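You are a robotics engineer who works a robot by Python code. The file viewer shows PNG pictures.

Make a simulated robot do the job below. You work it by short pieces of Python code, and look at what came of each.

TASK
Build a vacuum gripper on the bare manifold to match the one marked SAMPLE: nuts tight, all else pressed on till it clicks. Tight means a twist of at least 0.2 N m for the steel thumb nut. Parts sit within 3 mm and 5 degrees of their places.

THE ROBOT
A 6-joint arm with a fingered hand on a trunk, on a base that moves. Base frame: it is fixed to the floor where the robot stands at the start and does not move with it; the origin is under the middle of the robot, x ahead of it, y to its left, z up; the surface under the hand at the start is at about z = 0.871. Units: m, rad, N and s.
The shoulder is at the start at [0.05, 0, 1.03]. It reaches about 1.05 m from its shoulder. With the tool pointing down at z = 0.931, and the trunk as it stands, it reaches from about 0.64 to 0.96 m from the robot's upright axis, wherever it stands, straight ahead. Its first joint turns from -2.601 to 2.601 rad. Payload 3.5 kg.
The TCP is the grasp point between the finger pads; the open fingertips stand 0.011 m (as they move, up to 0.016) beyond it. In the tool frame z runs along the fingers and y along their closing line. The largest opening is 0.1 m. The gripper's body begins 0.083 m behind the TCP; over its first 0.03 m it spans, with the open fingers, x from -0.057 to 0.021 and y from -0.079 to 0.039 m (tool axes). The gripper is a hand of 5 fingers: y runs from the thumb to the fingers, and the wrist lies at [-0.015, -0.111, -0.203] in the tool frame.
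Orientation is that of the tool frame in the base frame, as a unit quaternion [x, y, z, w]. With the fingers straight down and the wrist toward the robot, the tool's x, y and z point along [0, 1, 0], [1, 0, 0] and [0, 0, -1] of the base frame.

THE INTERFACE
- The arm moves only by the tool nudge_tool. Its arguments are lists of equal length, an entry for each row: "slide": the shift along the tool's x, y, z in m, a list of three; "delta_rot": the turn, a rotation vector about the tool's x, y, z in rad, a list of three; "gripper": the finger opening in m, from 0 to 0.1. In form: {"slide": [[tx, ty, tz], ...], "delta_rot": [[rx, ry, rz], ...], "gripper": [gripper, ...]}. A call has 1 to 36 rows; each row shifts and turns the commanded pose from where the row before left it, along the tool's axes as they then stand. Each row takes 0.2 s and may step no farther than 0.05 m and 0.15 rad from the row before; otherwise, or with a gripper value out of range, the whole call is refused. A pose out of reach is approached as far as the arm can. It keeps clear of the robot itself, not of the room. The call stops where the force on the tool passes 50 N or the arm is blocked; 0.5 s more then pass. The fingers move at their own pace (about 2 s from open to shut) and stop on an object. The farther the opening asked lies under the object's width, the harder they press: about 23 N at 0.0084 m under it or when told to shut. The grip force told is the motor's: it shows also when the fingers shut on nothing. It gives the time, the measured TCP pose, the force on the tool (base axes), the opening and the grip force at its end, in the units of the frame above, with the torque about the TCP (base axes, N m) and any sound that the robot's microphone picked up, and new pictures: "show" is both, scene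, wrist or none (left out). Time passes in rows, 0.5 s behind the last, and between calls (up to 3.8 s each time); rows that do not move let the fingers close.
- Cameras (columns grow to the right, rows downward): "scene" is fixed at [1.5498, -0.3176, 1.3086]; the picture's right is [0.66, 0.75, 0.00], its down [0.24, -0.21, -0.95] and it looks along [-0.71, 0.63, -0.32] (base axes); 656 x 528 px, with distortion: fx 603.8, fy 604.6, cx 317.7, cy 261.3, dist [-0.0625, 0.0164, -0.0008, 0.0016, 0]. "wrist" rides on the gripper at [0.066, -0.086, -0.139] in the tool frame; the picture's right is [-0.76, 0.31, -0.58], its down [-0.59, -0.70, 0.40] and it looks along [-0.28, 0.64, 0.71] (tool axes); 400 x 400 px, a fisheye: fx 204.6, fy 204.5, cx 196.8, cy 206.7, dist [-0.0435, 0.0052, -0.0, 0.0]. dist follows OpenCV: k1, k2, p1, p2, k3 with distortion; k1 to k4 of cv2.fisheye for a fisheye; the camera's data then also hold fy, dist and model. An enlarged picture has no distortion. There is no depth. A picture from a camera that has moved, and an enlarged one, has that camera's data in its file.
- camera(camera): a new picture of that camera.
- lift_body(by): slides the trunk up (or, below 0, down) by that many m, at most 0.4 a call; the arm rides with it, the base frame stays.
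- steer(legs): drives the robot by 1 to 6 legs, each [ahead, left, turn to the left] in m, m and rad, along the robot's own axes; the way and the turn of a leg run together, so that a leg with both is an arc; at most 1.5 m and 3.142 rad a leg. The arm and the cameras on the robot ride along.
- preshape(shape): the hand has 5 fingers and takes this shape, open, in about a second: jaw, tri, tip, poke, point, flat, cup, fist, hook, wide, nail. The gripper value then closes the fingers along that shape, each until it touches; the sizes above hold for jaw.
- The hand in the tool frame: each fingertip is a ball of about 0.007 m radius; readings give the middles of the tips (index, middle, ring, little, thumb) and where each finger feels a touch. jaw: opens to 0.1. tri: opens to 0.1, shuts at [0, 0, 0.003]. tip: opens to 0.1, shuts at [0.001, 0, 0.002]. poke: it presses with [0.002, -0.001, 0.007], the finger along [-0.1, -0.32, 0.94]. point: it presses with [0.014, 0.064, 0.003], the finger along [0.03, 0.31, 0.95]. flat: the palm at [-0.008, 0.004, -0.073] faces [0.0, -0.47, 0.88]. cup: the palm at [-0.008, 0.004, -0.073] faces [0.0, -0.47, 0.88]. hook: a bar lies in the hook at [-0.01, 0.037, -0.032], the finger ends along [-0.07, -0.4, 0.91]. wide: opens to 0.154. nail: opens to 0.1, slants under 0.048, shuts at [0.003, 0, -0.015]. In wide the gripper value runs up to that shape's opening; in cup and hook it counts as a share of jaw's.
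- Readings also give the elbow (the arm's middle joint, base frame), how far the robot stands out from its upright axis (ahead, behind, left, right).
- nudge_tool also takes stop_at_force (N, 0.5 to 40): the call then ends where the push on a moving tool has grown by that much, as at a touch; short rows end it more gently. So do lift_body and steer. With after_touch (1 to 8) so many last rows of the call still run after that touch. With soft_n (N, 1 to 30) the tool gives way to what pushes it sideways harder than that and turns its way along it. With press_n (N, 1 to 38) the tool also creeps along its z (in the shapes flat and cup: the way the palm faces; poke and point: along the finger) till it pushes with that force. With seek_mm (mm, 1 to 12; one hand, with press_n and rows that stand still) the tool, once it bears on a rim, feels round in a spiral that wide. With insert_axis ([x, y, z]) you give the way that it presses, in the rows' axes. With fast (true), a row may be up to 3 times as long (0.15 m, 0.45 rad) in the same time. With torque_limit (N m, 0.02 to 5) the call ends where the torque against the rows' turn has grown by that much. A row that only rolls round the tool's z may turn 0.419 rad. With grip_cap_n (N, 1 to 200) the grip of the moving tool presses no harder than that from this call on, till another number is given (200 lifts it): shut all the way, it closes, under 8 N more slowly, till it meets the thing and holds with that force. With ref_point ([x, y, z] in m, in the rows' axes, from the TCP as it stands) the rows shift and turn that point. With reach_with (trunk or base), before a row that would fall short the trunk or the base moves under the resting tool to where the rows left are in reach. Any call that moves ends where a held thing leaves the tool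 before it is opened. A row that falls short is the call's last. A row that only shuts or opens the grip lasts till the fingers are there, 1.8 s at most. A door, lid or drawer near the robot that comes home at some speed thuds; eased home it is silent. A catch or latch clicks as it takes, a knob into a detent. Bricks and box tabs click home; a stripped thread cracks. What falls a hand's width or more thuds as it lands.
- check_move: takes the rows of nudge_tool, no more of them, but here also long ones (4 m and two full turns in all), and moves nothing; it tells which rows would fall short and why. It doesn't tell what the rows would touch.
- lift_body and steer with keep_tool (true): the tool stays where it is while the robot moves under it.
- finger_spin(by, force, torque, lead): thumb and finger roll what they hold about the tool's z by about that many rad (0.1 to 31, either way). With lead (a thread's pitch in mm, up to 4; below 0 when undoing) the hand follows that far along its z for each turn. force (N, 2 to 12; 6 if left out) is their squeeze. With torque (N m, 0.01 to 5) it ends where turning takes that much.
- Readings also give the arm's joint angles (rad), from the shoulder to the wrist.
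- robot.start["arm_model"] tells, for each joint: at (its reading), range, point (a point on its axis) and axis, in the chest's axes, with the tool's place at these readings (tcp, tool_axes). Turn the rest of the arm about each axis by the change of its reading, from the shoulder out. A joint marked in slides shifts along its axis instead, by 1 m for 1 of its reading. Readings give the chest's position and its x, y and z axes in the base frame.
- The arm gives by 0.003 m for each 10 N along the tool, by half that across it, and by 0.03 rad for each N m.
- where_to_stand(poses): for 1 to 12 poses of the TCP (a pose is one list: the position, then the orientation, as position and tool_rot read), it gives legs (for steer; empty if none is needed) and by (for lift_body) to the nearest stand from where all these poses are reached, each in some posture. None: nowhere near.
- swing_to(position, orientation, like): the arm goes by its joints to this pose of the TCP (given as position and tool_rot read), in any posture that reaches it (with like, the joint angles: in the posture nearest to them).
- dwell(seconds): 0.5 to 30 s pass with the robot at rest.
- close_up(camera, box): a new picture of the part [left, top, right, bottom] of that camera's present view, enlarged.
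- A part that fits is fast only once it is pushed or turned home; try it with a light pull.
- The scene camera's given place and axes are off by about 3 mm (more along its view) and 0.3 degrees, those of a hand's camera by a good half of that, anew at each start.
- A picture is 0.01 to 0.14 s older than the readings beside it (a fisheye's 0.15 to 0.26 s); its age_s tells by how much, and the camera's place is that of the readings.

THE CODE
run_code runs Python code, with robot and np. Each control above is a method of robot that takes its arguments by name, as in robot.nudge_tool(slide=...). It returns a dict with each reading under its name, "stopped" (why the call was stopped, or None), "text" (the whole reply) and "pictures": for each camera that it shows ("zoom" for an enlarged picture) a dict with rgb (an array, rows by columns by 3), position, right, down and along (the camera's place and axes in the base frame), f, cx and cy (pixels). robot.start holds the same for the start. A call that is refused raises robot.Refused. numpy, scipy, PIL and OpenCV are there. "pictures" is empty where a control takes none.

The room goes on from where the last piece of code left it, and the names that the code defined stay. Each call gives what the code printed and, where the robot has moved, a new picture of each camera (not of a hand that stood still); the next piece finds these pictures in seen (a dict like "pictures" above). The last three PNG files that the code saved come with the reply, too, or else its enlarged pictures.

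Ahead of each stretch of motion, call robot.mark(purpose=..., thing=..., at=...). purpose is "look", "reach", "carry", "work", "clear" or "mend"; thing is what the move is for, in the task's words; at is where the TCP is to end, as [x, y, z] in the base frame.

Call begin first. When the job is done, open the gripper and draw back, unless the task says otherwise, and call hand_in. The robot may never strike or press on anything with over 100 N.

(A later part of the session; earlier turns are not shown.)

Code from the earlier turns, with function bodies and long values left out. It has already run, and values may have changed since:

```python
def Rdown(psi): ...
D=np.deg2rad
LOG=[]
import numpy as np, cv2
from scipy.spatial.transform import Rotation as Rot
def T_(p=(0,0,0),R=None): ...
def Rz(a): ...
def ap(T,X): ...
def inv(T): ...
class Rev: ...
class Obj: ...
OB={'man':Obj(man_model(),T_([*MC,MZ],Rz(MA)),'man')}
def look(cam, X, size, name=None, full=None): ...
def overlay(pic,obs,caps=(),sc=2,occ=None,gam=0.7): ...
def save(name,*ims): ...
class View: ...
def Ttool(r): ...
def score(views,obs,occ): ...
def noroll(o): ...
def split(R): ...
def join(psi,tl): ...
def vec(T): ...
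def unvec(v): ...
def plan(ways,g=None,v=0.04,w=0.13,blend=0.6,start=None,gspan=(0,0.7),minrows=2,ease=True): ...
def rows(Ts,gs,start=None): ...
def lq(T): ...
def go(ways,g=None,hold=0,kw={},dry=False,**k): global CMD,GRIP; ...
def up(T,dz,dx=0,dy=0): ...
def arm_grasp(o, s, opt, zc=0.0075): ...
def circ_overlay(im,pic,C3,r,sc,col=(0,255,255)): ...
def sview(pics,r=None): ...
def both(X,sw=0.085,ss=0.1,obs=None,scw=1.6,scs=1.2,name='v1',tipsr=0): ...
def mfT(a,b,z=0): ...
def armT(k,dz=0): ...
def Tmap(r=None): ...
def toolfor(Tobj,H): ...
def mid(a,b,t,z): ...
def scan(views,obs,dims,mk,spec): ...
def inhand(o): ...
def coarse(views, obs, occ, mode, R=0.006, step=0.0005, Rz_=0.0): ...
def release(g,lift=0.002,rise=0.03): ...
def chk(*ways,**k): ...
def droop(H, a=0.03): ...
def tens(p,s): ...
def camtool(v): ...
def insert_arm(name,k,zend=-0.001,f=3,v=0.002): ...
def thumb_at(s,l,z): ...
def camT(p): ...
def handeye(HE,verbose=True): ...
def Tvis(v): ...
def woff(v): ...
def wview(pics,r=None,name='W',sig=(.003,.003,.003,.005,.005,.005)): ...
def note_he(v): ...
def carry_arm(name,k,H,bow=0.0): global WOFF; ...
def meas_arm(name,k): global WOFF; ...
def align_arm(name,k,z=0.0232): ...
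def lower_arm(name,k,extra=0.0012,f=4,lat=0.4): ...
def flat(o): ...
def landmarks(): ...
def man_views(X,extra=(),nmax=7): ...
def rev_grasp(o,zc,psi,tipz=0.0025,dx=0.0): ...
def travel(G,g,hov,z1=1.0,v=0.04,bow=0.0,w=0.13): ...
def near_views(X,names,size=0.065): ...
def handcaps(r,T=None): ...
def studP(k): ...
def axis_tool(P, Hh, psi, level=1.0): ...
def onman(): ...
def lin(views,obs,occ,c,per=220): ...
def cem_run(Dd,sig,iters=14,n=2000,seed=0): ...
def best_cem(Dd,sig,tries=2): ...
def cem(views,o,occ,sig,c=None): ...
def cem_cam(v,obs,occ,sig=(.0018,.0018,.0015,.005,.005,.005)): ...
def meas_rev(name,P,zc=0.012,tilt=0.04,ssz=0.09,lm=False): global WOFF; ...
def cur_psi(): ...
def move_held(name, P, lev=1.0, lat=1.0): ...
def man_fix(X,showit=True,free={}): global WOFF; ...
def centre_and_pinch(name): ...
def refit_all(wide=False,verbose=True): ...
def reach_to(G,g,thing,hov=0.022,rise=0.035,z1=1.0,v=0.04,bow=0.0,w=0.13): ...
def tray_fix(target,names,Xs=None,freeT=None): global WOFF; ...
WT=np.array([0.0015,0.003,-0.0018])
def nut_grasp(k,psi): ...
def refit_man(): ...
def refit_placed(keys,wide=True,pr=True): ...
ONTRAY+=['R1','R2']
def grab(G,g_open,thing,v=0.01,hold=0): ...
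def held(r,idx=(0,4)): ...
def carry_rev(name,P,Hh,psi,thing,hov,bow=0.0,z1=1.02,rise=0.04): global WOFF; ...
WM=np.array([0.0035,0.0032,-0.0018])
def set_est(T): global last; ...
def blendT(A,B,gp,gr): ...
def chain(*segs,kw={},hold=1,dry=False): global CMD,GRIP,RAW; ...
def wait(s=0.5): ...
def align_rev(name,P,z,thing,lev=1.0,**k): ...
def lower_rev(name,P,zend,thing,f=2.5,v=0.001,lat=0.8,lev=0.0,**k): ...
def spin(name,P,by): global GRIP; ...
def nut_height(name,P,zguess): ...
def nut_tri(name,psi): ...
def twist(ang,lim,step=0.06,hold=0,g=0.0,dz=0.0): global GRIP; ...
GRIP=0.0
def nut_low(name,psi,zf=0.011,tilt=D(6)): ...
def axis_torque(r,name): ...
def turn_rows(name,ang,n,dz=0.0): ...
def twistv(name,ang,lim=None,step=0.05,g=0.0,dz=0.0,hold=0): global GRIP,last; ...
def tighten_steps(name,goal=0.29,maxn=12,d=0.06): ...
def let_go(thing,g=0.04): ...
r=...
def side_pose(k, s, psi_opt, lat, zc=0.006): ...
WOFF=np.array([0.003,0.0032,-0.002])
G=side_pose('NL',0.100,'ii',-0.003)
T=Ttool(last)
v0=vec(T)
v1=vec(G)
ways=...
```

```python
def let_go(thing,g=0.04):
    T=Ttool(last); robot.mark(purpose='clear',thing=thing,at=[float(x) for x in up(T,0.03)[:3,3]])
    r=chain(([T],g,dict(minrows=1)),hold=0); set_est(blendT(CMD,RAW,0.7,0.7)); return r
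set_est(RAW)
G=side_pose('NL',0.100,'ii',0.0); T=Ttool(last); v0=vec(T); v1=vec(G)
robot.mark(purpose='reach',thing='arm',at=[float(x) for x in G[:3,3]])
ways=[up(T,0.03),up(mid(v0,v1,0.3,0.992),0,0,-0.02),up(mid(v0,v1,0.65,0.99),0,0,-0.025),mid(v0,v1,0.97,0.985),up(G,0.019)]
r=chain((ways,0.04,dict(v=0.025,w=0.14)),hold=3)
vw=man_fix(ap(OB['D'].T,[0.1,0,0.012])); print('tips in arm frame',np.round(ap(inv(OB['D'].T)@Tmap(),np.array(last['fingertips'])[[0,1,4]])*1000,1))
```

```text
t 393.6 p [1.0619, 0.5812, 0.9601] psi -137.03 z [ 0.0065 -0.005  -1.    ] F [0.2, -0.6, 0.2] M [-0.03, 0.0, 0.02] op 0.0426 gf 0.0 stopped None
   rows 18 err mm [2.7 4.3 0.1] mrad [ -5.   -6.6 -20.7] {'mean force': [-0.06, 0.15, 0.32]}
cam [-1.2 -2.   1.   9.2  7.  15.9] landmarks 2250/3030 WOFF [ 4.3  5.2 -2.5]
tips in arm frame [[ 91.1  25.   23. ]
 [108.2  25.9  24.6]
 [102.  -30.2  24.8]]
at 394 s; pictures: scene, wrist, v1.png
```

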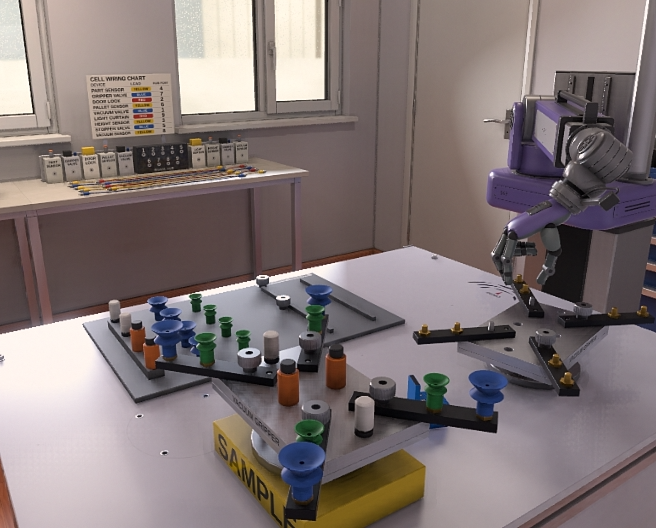

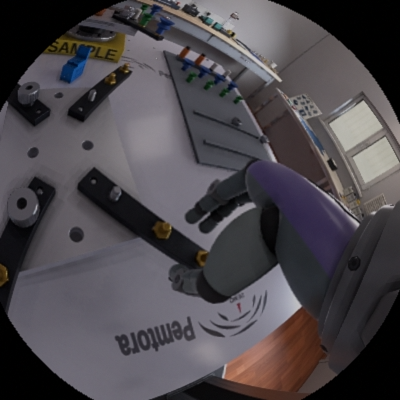

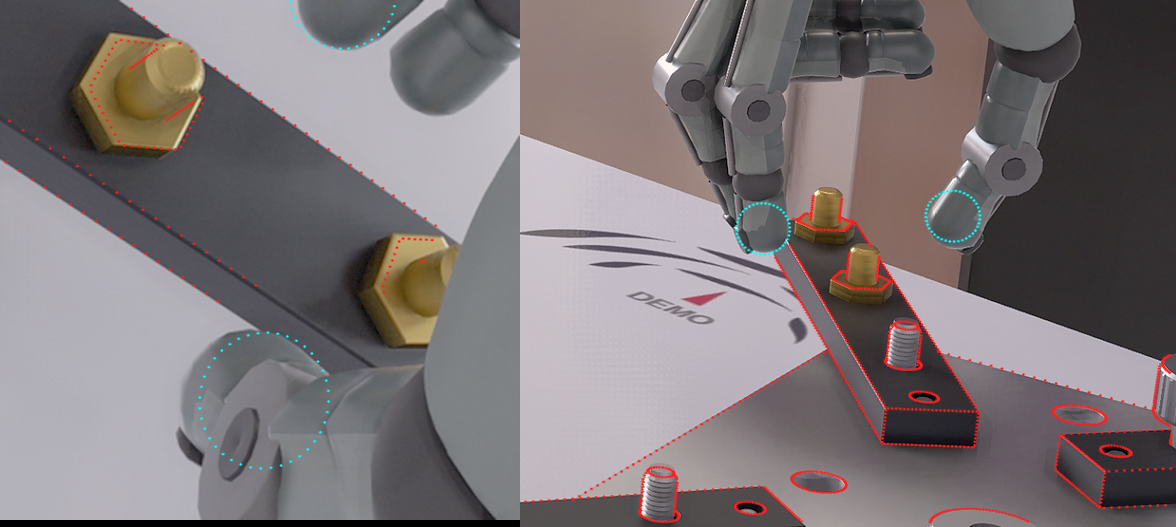

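```python
def let_go(thing,g=0.04):
    T=Ttool(last); robot.mark(purpose='clear',thing=thing,at=[float(x) for x in up(T,0.03)[:3,3]])
    r=chain(([T],g,dict(minrows=1)),hold=0); set_est(CMD); return r
Tm=Tmap(); set_est(RAW); WOFF=Tm[:3,3]-RAW[:3,3]
T=Ttool(last); ey=armT('NL')[:3,1]
def sh(T,d): N=T.copy(); N[:3,3]+=d; return N
T1=sh(T,ey*0.006+[0,0,-0.0195]); T2=sh(T,ey*0.0125+[0,0,-0.0195])
robot.mark(purpose='work',thing='arm',at=[float(x) for x in T2[:3,3]])
r=chain(([T1],None,dict(v=0.008)),([T2],None,dict(v=0.0015,ease=False)),hold=2)
refit_placed(['NL']); save('v1',look('scene',ap(OB['D'].T,[0.08,0,0.01]),0.12)['rgb'])
```

```text
t 396.1 p [1.0528, 0.5723, 0.9392] psi -136.92 z [ 0.0065 -0.005  -1.    ] F [0.2, 0.0, -0.2] M [-0.01, 0.01, -0.02] op 0.0426 gf 0.1 stopped None
   rows 12 err mm [-0.1 -0.2 -1.4] mrad [-0.   0.   1.8] {'mean force': [-0.3, 0.1, -0.4]}
NL pin,stud,n2 offsets [[0.43, -0.36], [0.43, -0.54], [0.42, -1.34]] yaw -0.45 [[478, 439]]
at 396 s; pictures: scene, wrist, v1.png
```

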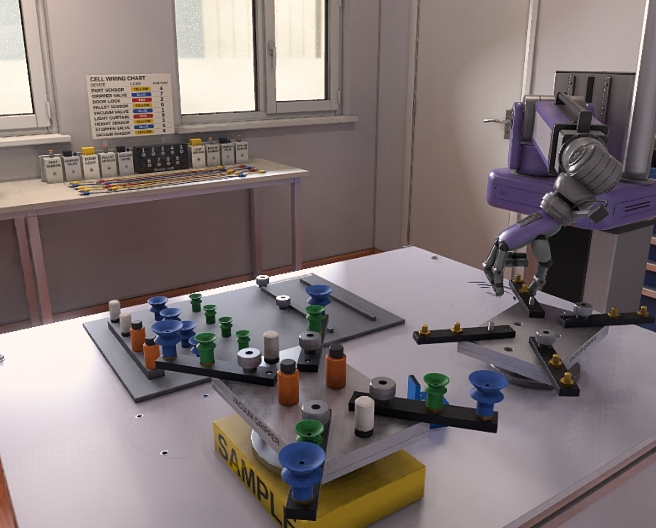

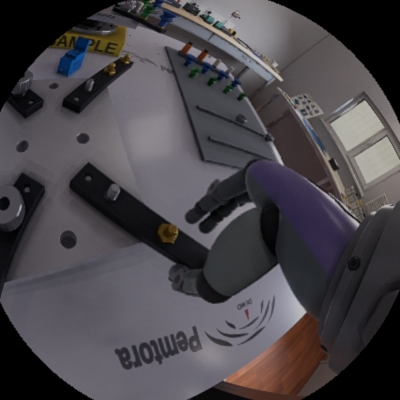

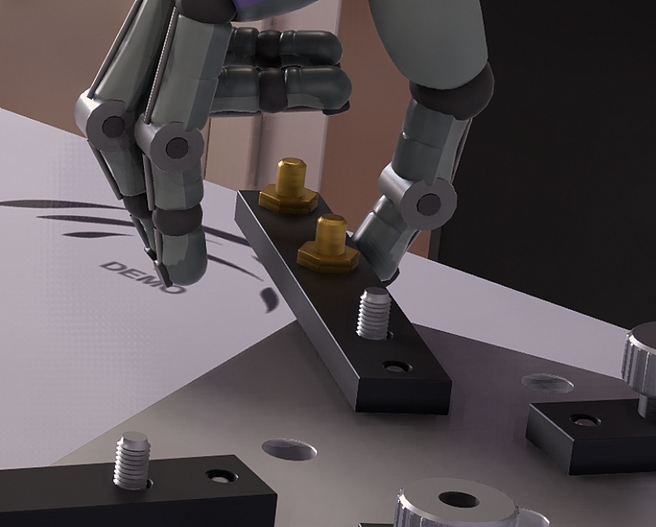

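```python
T=Ttool(last); T1=sh(T,ey*0.0011)
r=chain(([T1],None,dict(minrows=2)),([sh(T,-ey*0.005)],None,dict(minrows=2)),hold=0)
WOFF=WT.copy(); G=nut_tri('N4',D(-115))
r=reach_to(G,0.042,'steel thumb nut',hov=0.024,rise=0.04,bow=-0.04)
v=tray_fix('N4',['N4','N3','R1','R2','G1','G2'],Xs=[ap(OB['N4'].T,[0,0,0.015]),ap(OB['N3'].T,[0,0,0.015]),ap(OB['R1'].T,[-0.11,0,0.005]),ap(OB['G2'].T,[0,0,0.015])])
refit_placed(['NL'])
```

```text
t 397.3 p [1.0566, 0.5759, 0.9394] psi -136.92 z [ 0.0065 -0.005  -1.    ] F [0.1, 0.2, 0.3] M [0.01, 0.0, -0.01] op 0.0426 gf 0.1 stopped None
   rows 4 err mm [ 0.1 -0.  -0.8] mrad [-0.   0.   1.4] {}
t 402.0 p [0.6273, 0.3527, 0.9169] psi -114.82 z [-0.0015  0.0024 -1.    ] F [0.1, 0.2, -0.3] M [0.01, 0.04, 0.01] op 0.043 gf 0.0 stopped None
   rows 20 err mm [ 0.7  1.6 -1.5] mrad [2.4 1.5 3.1] {'mean force': [0.15, -0.25, -0.14]}
cam [ 2.4  0.2  1.  -1.8  8.  -4.9] {'N4': '107/222', 'N3': '133/241', 'R2': '75/76', 'G1': '67/69', 'G2': '257/291'} WOFF [-0.7  2.7 -2.4] target in hand [ 1.6  0.2 39. ]
NL pin,stud,n2 offsets [[0.06, -0.52], [0.06, -0.47], [0.06, -0.28]] yaw 0.11 [[478, 430]]
at 402 s; pictures: scene, wrist, v1.png
```

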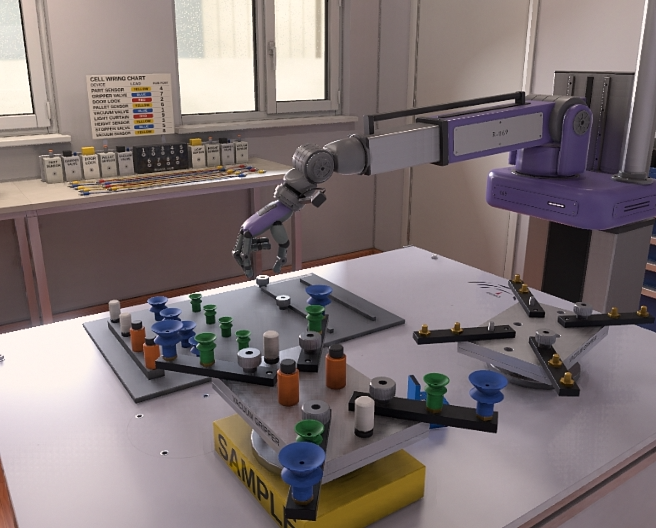

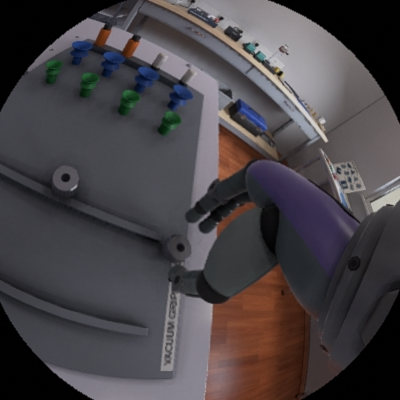

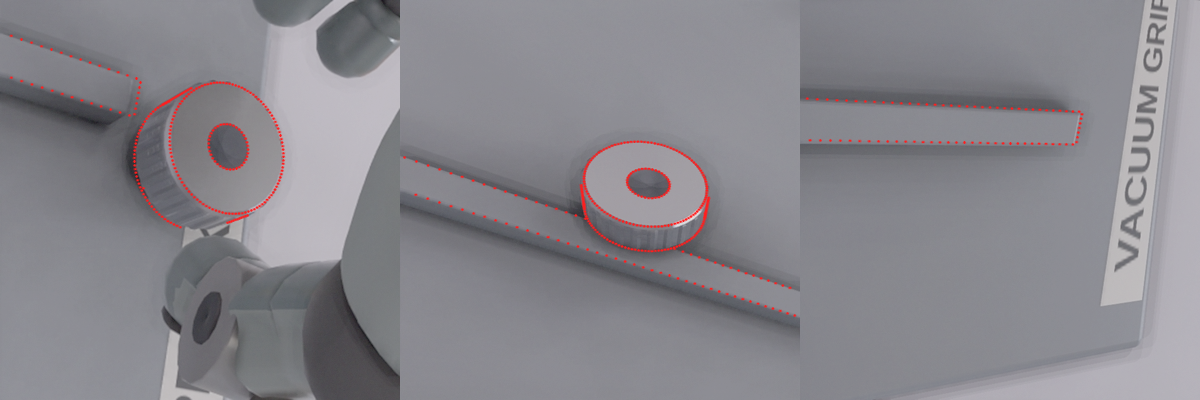

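```python
import inspect
G=nut_tri('N4',D(-115)); r=grab(G,0.038,'steel thumb nut'); print(held(r,(0,1,4)), r.get('touch'), r['fingertips'])
print(inhand(OB['N4']))
P=studP('NL'); print(P)
for ps in (-160,-140,-120,-90,-60,-30,0,20,30,40):
    H=T_([-0.0003,0.0005,0.0163],np.diag([1.,-1,-1]))
    T=axis_tool(P+[0,0,0.015],H,D(ps)); print(ps,np.round(lq(T),3))
save('v1',overlay(look('wrist',ap(OB['N4'].T,[0,0,0.012]),0.065),[],sc=1,gam=.5))
```

```text
t 404.8 p [0.6297, 0.3512, 0.8944] psi -114.82 z [-0.0015  0.0024 -1.    ] F [0.3, 0.3, 1.2] M [-0.02, 0.0, -0.02] op 0.0151 gf 23.2 stopped None
   rows 6 err mm [ 0.9 -0.2 -0.6] mrad [2.4 1.5 3.1] {'touch': [[0.008, 0.0101, 0.004], [-0.0069, 0.0104, 0.0029], None, None, [0.0014, -0.0121, 0.0021]]}
True [[0.008, 0.0101, 0.004], [-0.0069, 0.0104, 0.0029], None, None, [0.0014, -0.0121, 0.0021]] [[0.0092, 0.0149, 0.0043], [-0.0096, 0.0141, 0.0036], [-0.0236, -0.0181, -0.0474], [-0.0326, -0.0171, -0.0557], [0.0004, -0.0168, 0.0018]]
[[ 0.9066 -0.4219 -0.0006 -0.0005]
 [-0.4219 -0.9066 -0.0004  0.0006]
 [-0.0004  0.0006 -1.      0.0162]
 [ 0.      0.      0.      1.    ]]
[1.1155 0.5252 0.93  ]
-160 [0.634 1.744]
-140 [0.594 1.536]
-120 [0.558 1.314]
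-90 [0.518 1.014]
-60 [0.512 0.901]
-30 [0.54  1.066]
0 [0.592 1.367]
20 [0.631 1.577]
30 [0.65  1.677]
40 [0.668 1.772]
at 405 s; pictures: scene, wrist, v1.png
```

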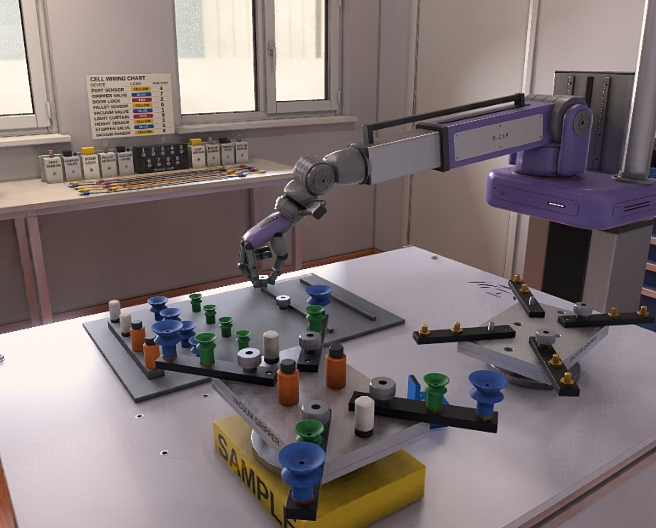

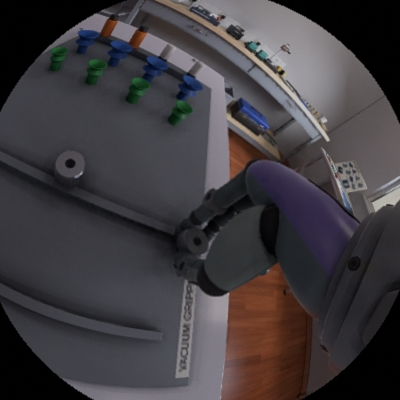

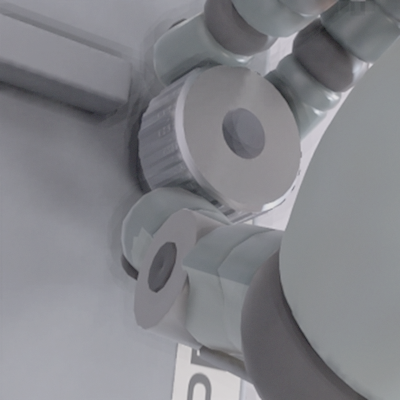

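```python
H=T_([-0.0003,0.0005,0.0163],np.diag([1.,-1,-1]))
W0=WOFF.copy(); WOFF=WM.copy()
def chk(Ts):
    rw=rows(Ts,[0.0]*len(Ts)); return robot.check_move(**rw)['text']
T0=Ttool(last)
for p0 in (10,25,40):
    Ts=[up(T0,0.1),axis_tool(P+[0,0,0.09],H,D(-50)),axis_tool(P+[0,0,0.03],H,D(p0))]+[axis_tool(P+[0,0,0.012],H,D(p)) for p in np.arange(p0,-200,-20)]
    print(p0,chk(Ts)[:400])
WOFF=W0
print(np.rad2deg(np.arctan2(armT('NL')[1,0],armT('NL')[0,0])))
```

```text
10 every row is in reach
fingertips at the last pose, as now bent (base frame): [[1.097, 0.514, 0.956], [1.1, 0.533, 0.957], [1.135, 0.54, 1.007], [1.135, 0.549, 1.015], [1.13, 0.516, 0.958]]
25 every row is in reach
fingertips at the last pose, as now bent (base frame): [[1.096, 0.516, 0.956], [1.101, 0.534, 0.957], [1.136, 0.538, 1.007], [1.138, 0.547, 1.015], [1.129, 0.515, 0.958]]
40 every row is in reach
fingertips at the last pose, as now bent (base frame): [[1.098, 0.512, 0.956], [1.098, 0.531, 0.957], [1.131, 0.543, 1.007], [1.13, 0.552, 1.015], [1.13, 0.52, 0.958]]
134.15899635387785
at 405 s; pictures: scene, wrist
```

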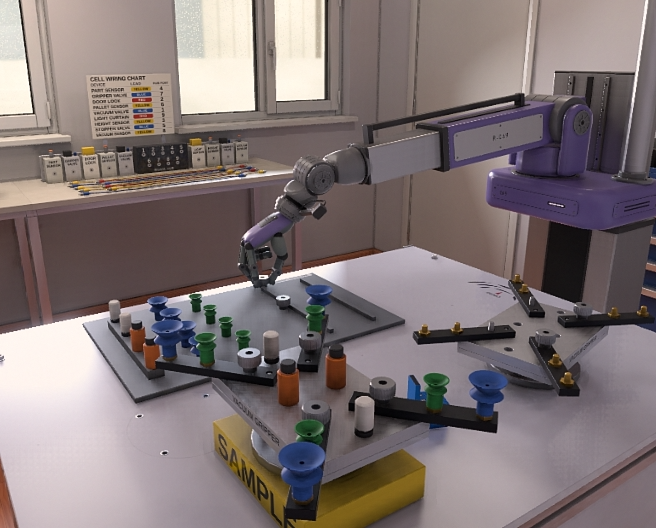

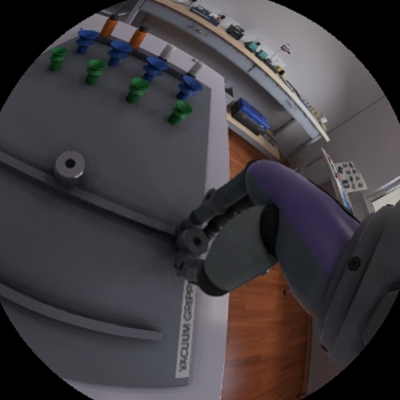

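```python
carry_rev('N4',P,H,D(30),'steel thumb nut',0.029)
print(held(last,(0,1,4)))
vw,vs=meas_rev('N4',studP('NL'),lm=True)
```

```text
Traceback (most recent call last):
  File "code104", line 1, in <module>
    carry_rev('N4',P,H,D(30),'steel thumb nut',0.029)
    ~~~~~~~~~^^^^^^^^^^^^^^^^^^^^^^^^^^^^^^^^^^^^^^^^
  File "code82", line 13, in carry_rev
    r=chain(([up(T,rise),up(mid(v0,v1,0.12,T[2,3]+rise+0.04),0,0,bow*0.6),up(mid(v0,v1,0.5,z1),0,0,bow),mid(v0,v1,0.97,z1),Tp],None,dict(v=0.035,w=0.12)),hold=3)
  File "code83", line 17, in chain
    if not c.startswith('every row is in reach'): raise Exception(info+' '+c)
                                                  ^^^^^^^^^^^^^^^^^^^^^^^^^^^
Exception: rows 28 L 0.572..0.649 q6max 1.71 would fall short: row 19, 20, 21, 22 (row 19: the arm would meet the robot's body; short by 0.012 m and 0.052 rad; another posture of the arm reaches the last pose; with reach_with the robot looks for a place from which the rows are in reach)
at 405 s; pictures: scene, wrist
```

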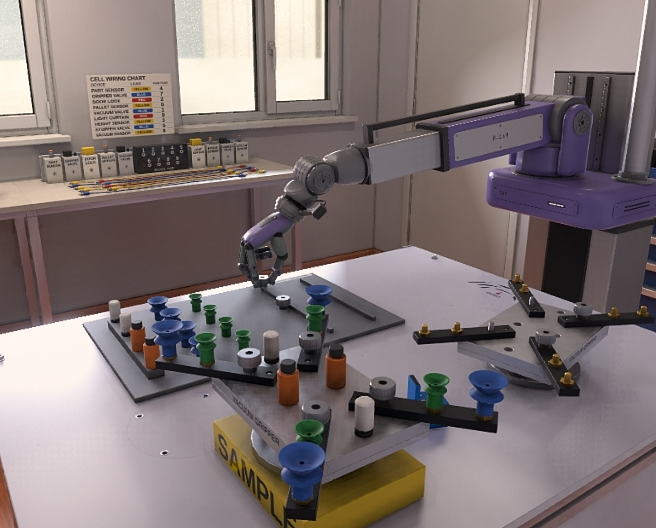

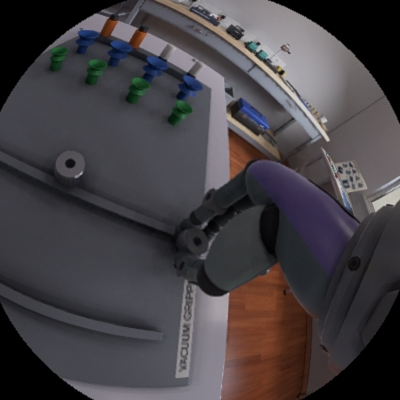

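```python
def carry_rev(name,P,Hh,psi,thing,hov,bow=0.0,z1=1.02,rise=0.04,dry=False,dzl=0.03,W=None,v=0.035):
    global WOFF
    WOFF=(WM if W is None else W).copy(); Tp=axis_tool(P+[0,0,hov],Hh,psi); T=Ttool(last); v0=vec(T); v1=vec(Tp); z1=max(z1,Tp[2,3]+dzl)
    if not dry: robot.mark(purpose='carry',thing=thing,at=[float(x) for x in up(Tp,-hov)[:3,3]])
    r=chain(([up(T,rise),up(mid(v0,v1,0.12,min(z1,T[2,3]+rise+0.04)),0,0,bow*0.6),up(mid(v0,v1,0.5,z1),0,0,bow),mid(v0,v1,0.97,Tp[2,3]+dzl),Tp],None,dict(v=v,w=0.12)),hold=3,dry=dry)
    if dry: return r
    OB[name].T=Tmap()@Hh
    if name in ONTRAY: ONTRAY.remove(name)
for ps in (30,25,20):
    carry_rev('N4',P,H,D(ps),'steel thumb nut',0.029,z1=0.99,dzl=0.018,dry=True)
```

```text
rows 28 L 0.572..0.649 q6max 1.70 every row is in reach
rows 27 L 0.568..0.640 q6max 1.65 every row is in reach
rows 26 L 0.565..0.637 q6max 1.60 every row is in reach
at 405 s; pictures: scene, wrist
```

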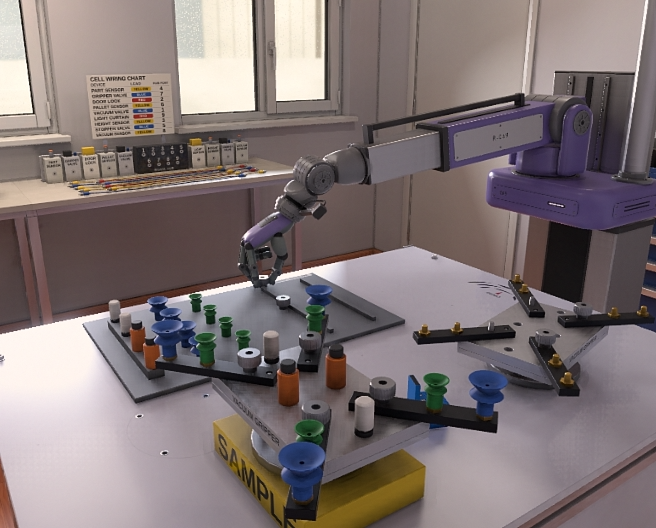

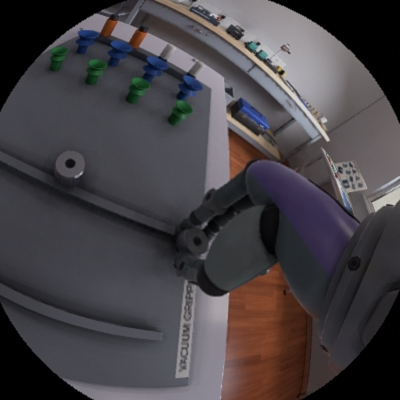

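```python
carry_rev('N4',P,H,D(28),'steel thumb nut',0.029,z1=0.995,dzl=0.018)
print(held(last,(0,1,4)))
vw,vs=meas_rev('N4',studP('NL'),lm=True)
```

```text
t 410.5 p [1.1125, 0.5217, 0.9771] psi 27.74 z [ 0.0055  0.0014 -1.    ] F [-0.3, -0.3, -1.1] M [0.01, -0.04, -0.04] op 0.0148 gf 23.2 stopped None
   rows 27 err mm [ 1.1 -0.3  0. ] mrad [ 1.4 -5.5 -4.6] {'mean force': [-0.01, -0.2, -0.44], 'touch': [[0.0074, 0.0093, 0.0028], [-0.0073, 0.0112, 0.0033], None, None, [0.0, -0.0135, 0.0016]]}
True
cam [-0.1  1.1  0.1 -3.5  8.4  5. ] cem [ -0.3  -1.1   1.2 -43.8 -11.1  -0. ] inliers {'W': '74/136', 'S': '175/191'} landmarks 1284/1759 WOFF [ 3.8  2.1 -1.9] strain [-0.1  0.   0.3]
offset mm [ 0.55 -3.03 29.99] tilt deg [0.61 2.51] in hand [-1.7 -0.6 15.2] [1.9 1.8]
at 410 s; pictures: scene, wrist, v1.png, v2.png
```

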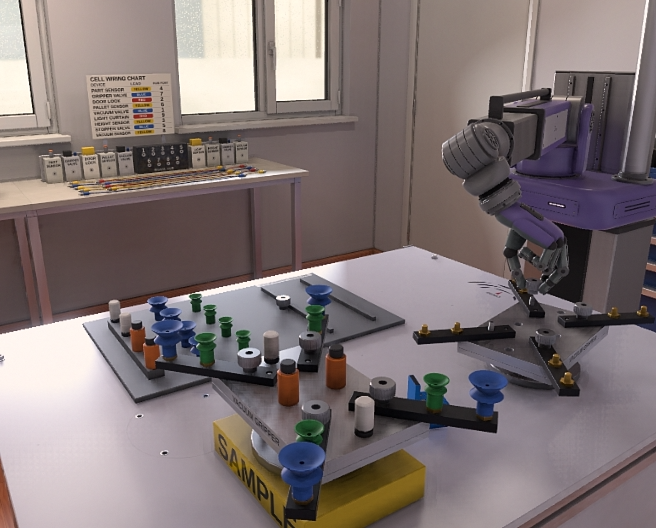

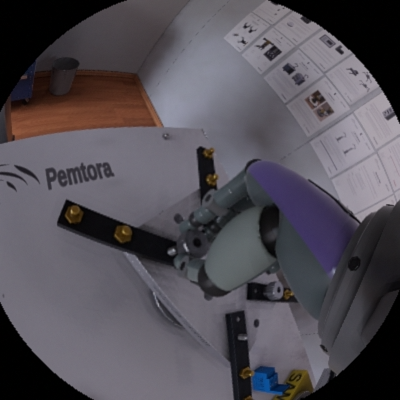

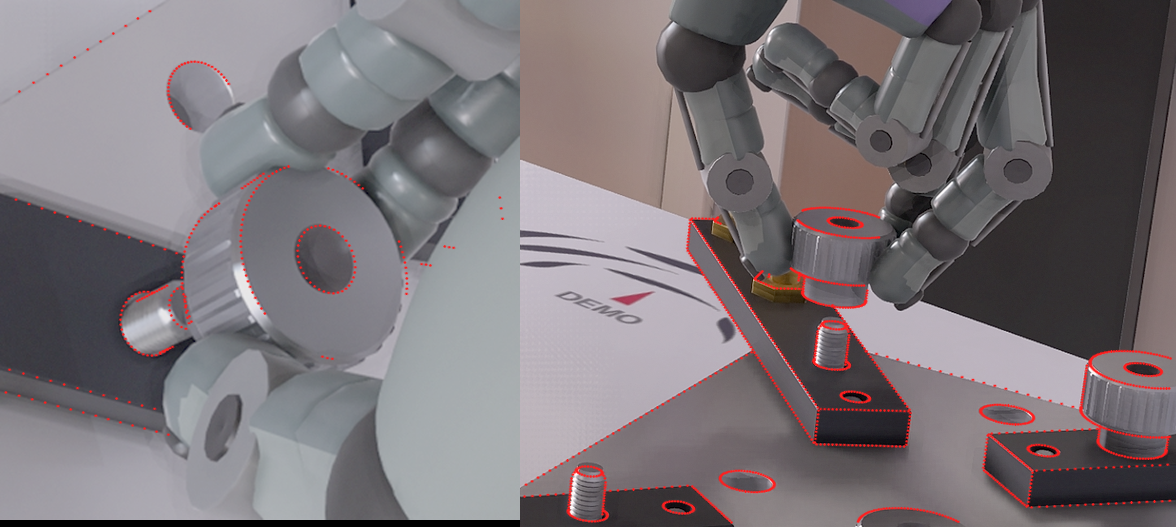

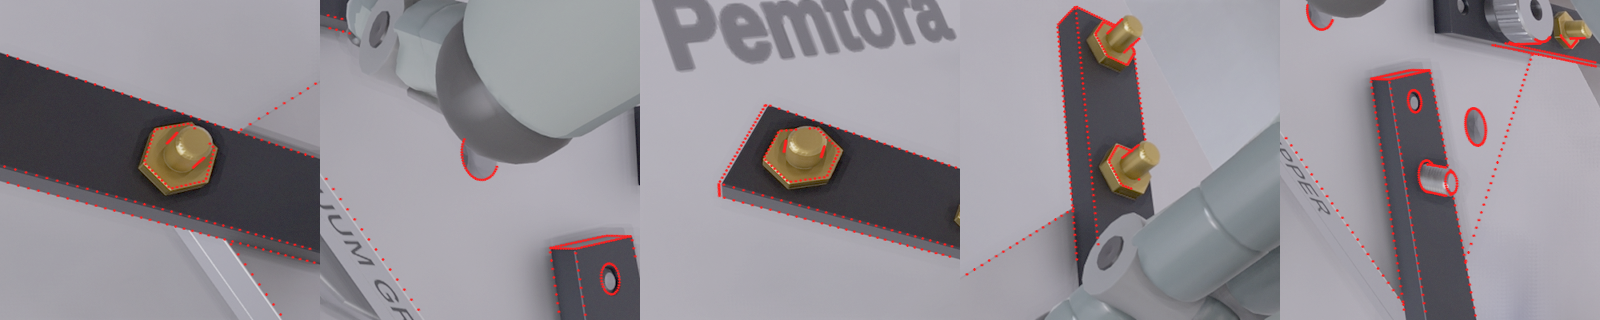

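```python
vw,vs=align_rev('N4',studP('NL'),0.0232,'steel thumb nut',lev=0.85)
```

```text
t 411.5 p [1.1125, 0.523, 0.9715] psi 27.56 z [ 0.0039  0.0374 -0.9993] F [-0.2, -0.9, -1.2] M [0.04, -0.02, 0.02] op 0.0148 gf 23.1 stopped None
   rows 5 err mm [ 1.2 -1.3  1.1] mrad [-0.2  6.7 -6. ] {'mean force': [-0.5, -0.17, -0.46], 'touch': [[0.0065, 0.0091, 0.0036], [-0.0073, 0.0113, 0.0039], None, None, [0.0001, -0.0132, 0.0009]]}
cam [-0.  -0.6  0.6 -2.1 -0.8  3.4] cem [ 0.1  0.2 -0.1 -0.3 -3.7 -0. ] inliers {'W': '76/132', 'S': '174/190'} landmarks 1679/2332 WOFF [ 3.6  2.7 -2.3] strain [-0.   0.   0.3]
offset mm [ 0.29  0.34 22.86] tilt deg [0.42 0.38] in hand [-1.8 -0.4 15.4] [1.8 2. ]
at 412 s; pictures: scene, wrist, v1.png
```

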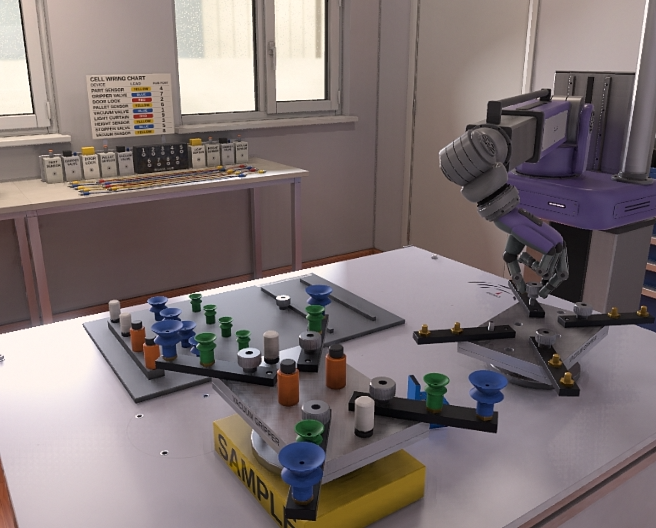

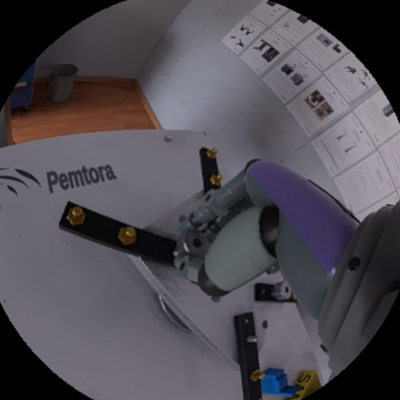

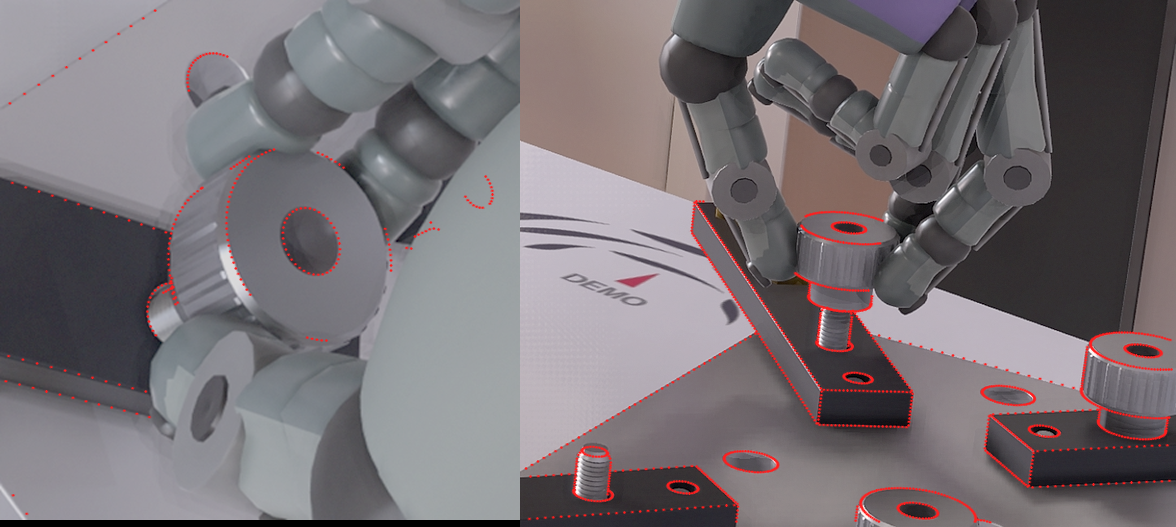

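```python
vw,vs=lower_rev('N4',studP('NL'),0.0135,'steel thumb nut',lat=0.5,v=0.0012)
```

```text
t 414.0 p [1.1114, 0.5234, 0.9641] psi 27.55 z [ 0.0091  0.0459 -0.9989] F [1.7, -0.9, -1.3] M [-0.03, 0.0, -0.01] op 0.0149 gf 22.7 stopped stopped in row 10: the force on the tool changed by as much as was asked; the commanded pose now lies on the row's line, as far along as the tool got
   rows 10 err mm [-0.  -0.4  2.8] mrad [ 8.4 -0.2 -4.6] {'touch': [[0.0059, 0.0106, 0.003], [-0.0075, 0.0101, 0.0025], None, None, [0.0, -0.0135, 0.0036]]}
t 414.5 p [1.1113, 0.5235, 0.9641] psi 27.55 z [ 0.0091  0.0459 -0.9989] F [2.4, 0.1, -2.4] M [0.01, 0.01, 0.0] op 0.015 gf 23.3 stopped None
cam [ 0.  -0.5  1.3 -3.6  6.7  3.9] cem [ -0.8  -0.1   0.1 -22.9  -1.6   0. ] inliers {'W': '77/139', 'S': '175/194'} landmarks 1509/2213 WOFF [ 3.8  3.1 -3.6] strain [0.  0.  0.2]
offset mm [-0.3  -0.06 15.05] tilt deg [0.27 1.02] in hand [-1.7 -1.  15.4] [2.6 2.2]
at 415 s; pictures: scene, wrist, v1.png
```

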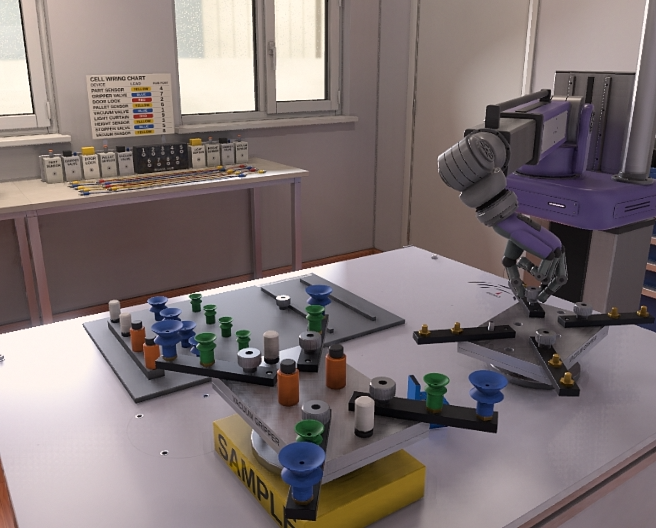

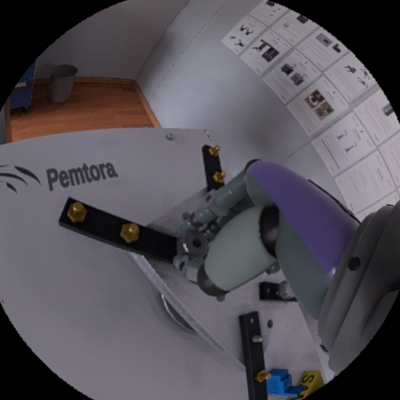

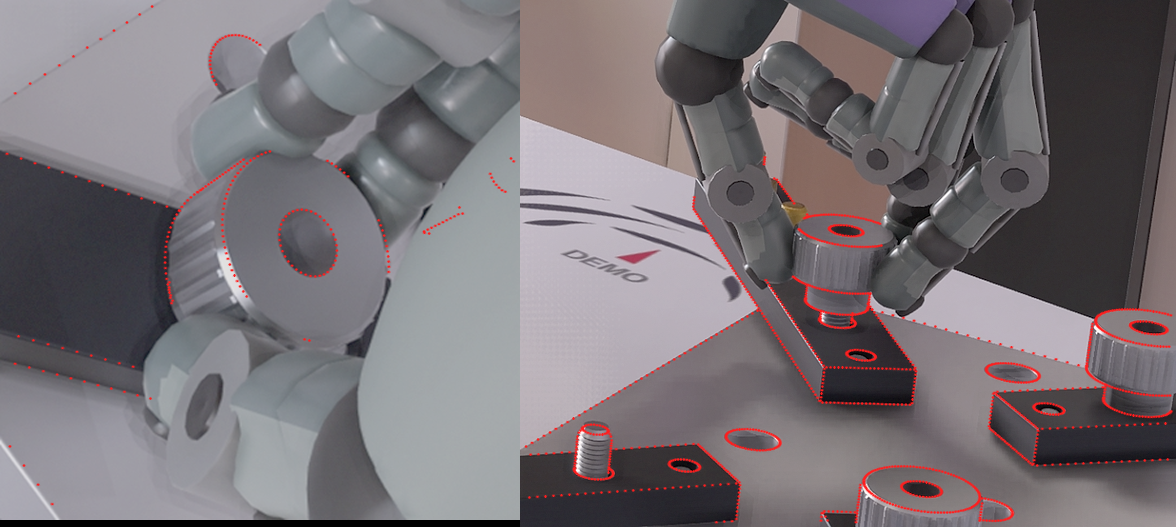

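```python
def twistk(name,ang,step=0.2,g=0.0,dz=0.0,hold=0,kw={},ramp=True,dry=False):
    global GRIP,last,CMD,RAW
    n=int(np.ceil(abs(ang)/step-1e-9))+(1 if ramp else 0); vel=np.ones(n)
    if ramp and n>2: vel[0]=vel[-1]=0.5
    u=np.cumsum(vel)/vel.sum(); c=OB[name].T[:3,3]-WOFF; T=Ttool(last)
    Ts=[T_(c+[0,0,-dz*x])@T_(R=Rz(-ang*x))@T_(-c)@T for x in u]; Ts+=[Ts[-1]]*hold; rw=rows(Ts,[g]*len(Ts))
    ck=robot.check_move(**rw)['text'].split('\n')[0]
    if dry: print(len(Ts),ck); return Ts
    assert ck.startswith('every row'),ck
    r=robot.nudge_tool(**rw,**kw); GRIP=g; E=Ttool(r); RAW=E; CMD=Ts[-1]; last=r; LOG.append({k:v for k,v in r.items() if k!='pictures'})
    set_est(E if r['stopped'] else Ts[-1]); f=np.array(r['fingertips'])
    print('t',r['clock'],'psi %.1f'%np.rad2deg(cur_psi()),'err',np.round((E[:3,3]-CMD[:3,3])*1000,1),'F',r['ft_force'],'Mz',r['moment'][2],'op',r['opening'],'gf',r['grasp_force'],'thumb',f[4],'idx',f[0],'mid',f[1],(r['stopped'] or '')[:80],[(k,v) for k,v in r.items() if 'sound' in k or 'heard' in k])
    return r
for e in LOG[-400:]:
    pass
P=studP('NL'); OB['N4'].T=T_(P+[0,0,0.015])
robot.mark(purpose='work',thing='steel thumb nut',at=[float(x) for x in Ttool(last)[:3,3]])
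try:
    twistk('N4',D(200),step=0.145,dz=0.0008,dry=True)
    twistk('N4',D(200),step=0.25,dz=0.0008,dry=True)
except Exception as e: print(e)
```

```text
26 every row is in reach
15 every row is in reach
at 415 s; pictures: scene, wrist
```

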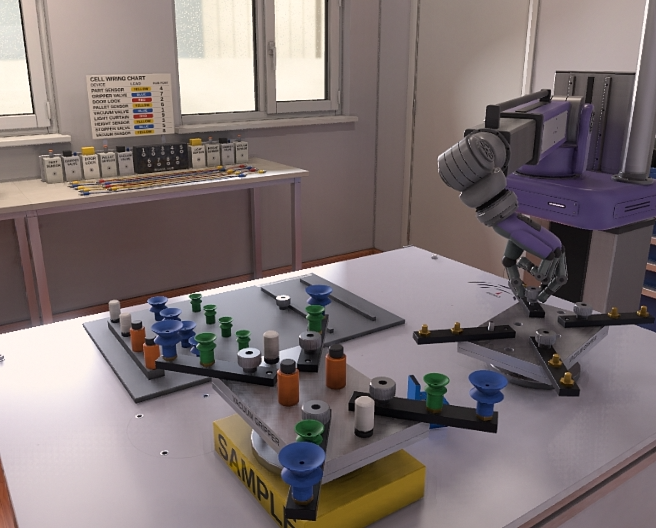

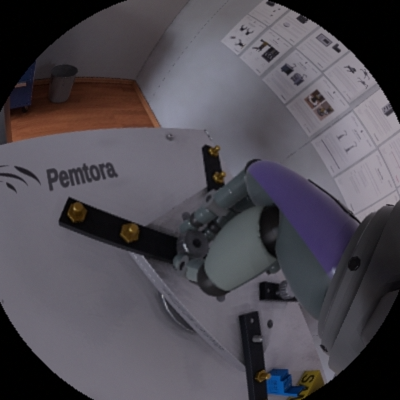

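```python
r=twistk('N4',D(200),step=0.145,dz=0.0008,kw=dict(grip_cap_n=10,stop_at_force=9))
print(r['text'][:300])
wait(0.5)
z=nut_height('N4',studP('NL'),studP('NL')[2]+0.0142); print(z)
```

```text
t 420.1 psi -172.2 err [ 0.2 -1.  -0.6] F [-0.8, 2.6, -0.8] Mz 0.04 op 0.0169 gf 9.9 thumb [ 0.0003 -0.0189  0.0038] idx [0.0077 0.0137 0.0041] mid [-0.0089  0.0144  0.0035]  []
clock: 420.1
position: [1.1118, 0.5198, 0.9627]
tool_rot: [0.753, -0.658, 0.006, 0.02]
ft_force: [-0.8, 2.6, -0.8]
moment: [0.01, 0.01, 0.04]
opening: 0.0169
grasp_force: 9.9
shape: tri
fingertips: [[0.0077, 0.0137, 0.0041], [-0.0089, 0.0144, 0.0035], [-0.0229, -0.0205, -0.0548], [-0.0316, -0.0177, 
t 420.6 p [1.1118, 0.5198, 0.9627] psi -172.32 z [-0.0188 -0.0367 -0.9992] F [-2.0, 2.4, -1.1] M [0.03, -0.01, 0.05] op 0.0169 gf 9.7 stopped None
nut offset [-0.39  0.26 14.26] [[202, 176]]
0.004263049511285985
at 421 s; pictures: scene, wrist, v1.png
```

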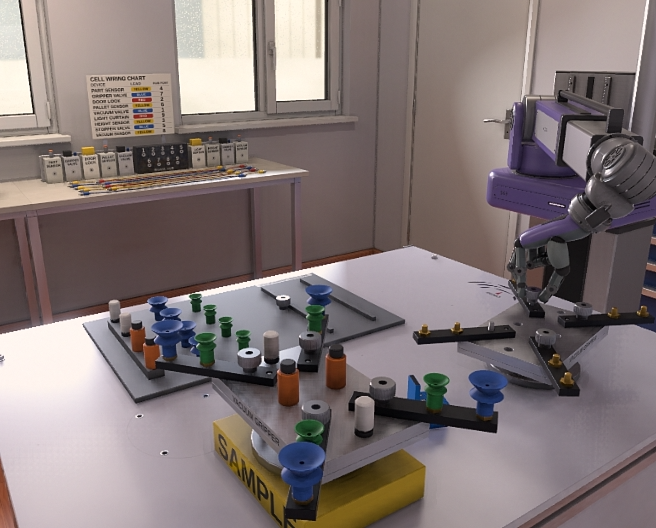

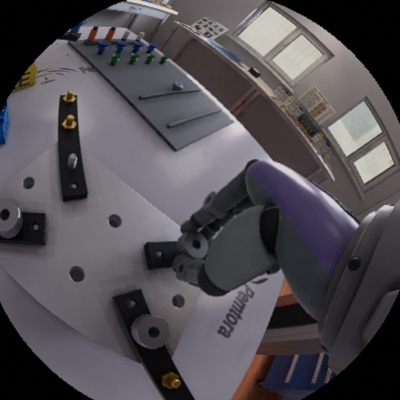

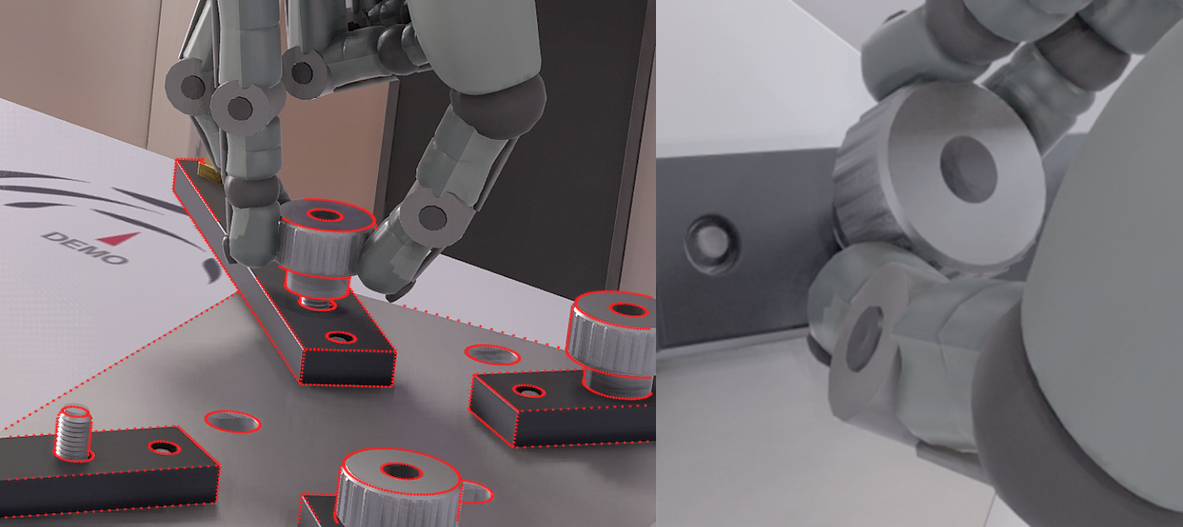

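```python
def vprof(ang,vmax,acc):
    for n in range(1,60):
        v=np.minimum(vmax,np.minimum((np.arange(n)+1)*acc,(n-np.arange(n))*acc))
        if v.sum()>=abs(ang): return v*ang/v.sum()
def raw(rw,kw={},end=None,label=''):
    global GRIP,last,CMD,RAW
    ck=robot.check_move(**rw)['text'].split('\n')[0]; assert ck.startswith('every row'),ck
    T=Ttool(last)
    for s,d in zip(rw['slide'],rw['delta_rot']): T=T@T_(s,Rot.from_rotvec(d).as_matrix())
    r=robot.nudge_tool(**rw,**kw); GRIP=rw['gripper'][-1]; E=Ttool(r); RAW=E; CMD=T; last=r; LOG.append({k:v for k,v in r.items() if k!='pictures'})
    set_est(E if r['stopped'] else blendT(T,E,0.2,0.2)); f=np.array(r['fingertips'])
    print(label,'t',r['clock'],'n',len(rw['slide']),'psi %.1f'%np.rad2deg(cur_psi()),'err',np.round((E[:3,3]-CMD[:3,3])*1000,1),'F',r['ft_force'],'Mz',r['moment'][2],'op',r['opening'],'gf',r['grasp_force'],'thumb',np.round(f[4]*1000,1),'idx',np.round(f[0]*1000,1),'mid',np.round(f[1]*1000,1),(r['stopped'] or '')[:80],[(k,v) for k,v in r.items() if 'sound' in k or 'heard' in k])
    return r
def back_stroke(P,h,psi1,gopen=0.034,vmax=0.3,zt=0.0165,kw={}):
    p0=cur_psi(); p0=p0-2*np.pi if p0>D(90) else p0
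    Tl=T_(P+[0,0,h+zt]-WOFF,Rdown(p0+0.1)); T=Ttool(last); rw=rows([T,Tl],[gopen,gopen])
    for a in vprof(psi1-p0-0.1,vmax,0.15):
        rw['slide'].append([0.,0.,0.]); rw['delta_rot'].append([0.,0.,float(-a)]); rw['gripper'].append(gopen)
    robot.mark(purpose='work',thing='steel thumb nut',at=[float(x) for x in Tl[:3,3]])
    return raw(rw,kw,label='back')
def fwd_stroke(ang,vmax=0.2,pitch=0.0015,kw={}):
    rw=dict(slide=[[0.,0.,0.]],delta_rot=[[0.,0.,0.]],gripper=[0.])
    for a in vprof(ang,vmax,0.1):
        rw['slide'].append([0.,0.,float(a*pitch/2/np.pi)]); rw['delta_rot'].append([0.,0.,float(a)]); rw['gripper'].append(0.)
    return raw(rw,kw,label='fwd')
WOFF=np.array([0.0038,0.0031,-0.0025]); P=studP('NL')
r=back_stroke(P,0.01426,D(30),kw=dict(stop_at_force=6))
wait(0.5)
z=nut_height('N4',P,P[2]+0.0142)
```

```text
back t 425.1 n 15 psi 30.1 err [-0.9 -1.2 -1.1] F [0.0, -0.4, 0.2] Mz 0.01 op 0.0324 gf 0.1 thumb [ -0.5 -25.4   2.8] idx [ 9.3 23.9  3.3] mid [-8.3 23.2  3.6]  []
t 425.6 p [1.1109, 0.5211, 0.962] psi 30.25 z [ 0.0082  0.0022 -1.    ] F [-1.0, -0.8, -0.1] M [0.0, 0.03, -0.02] op 0.0324 gf 0.1 stopped None
nut offset [-0.24  0.01 14.38] [[297, 240]]
at 426 s; pictures: scene, wrist, v1.png
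```

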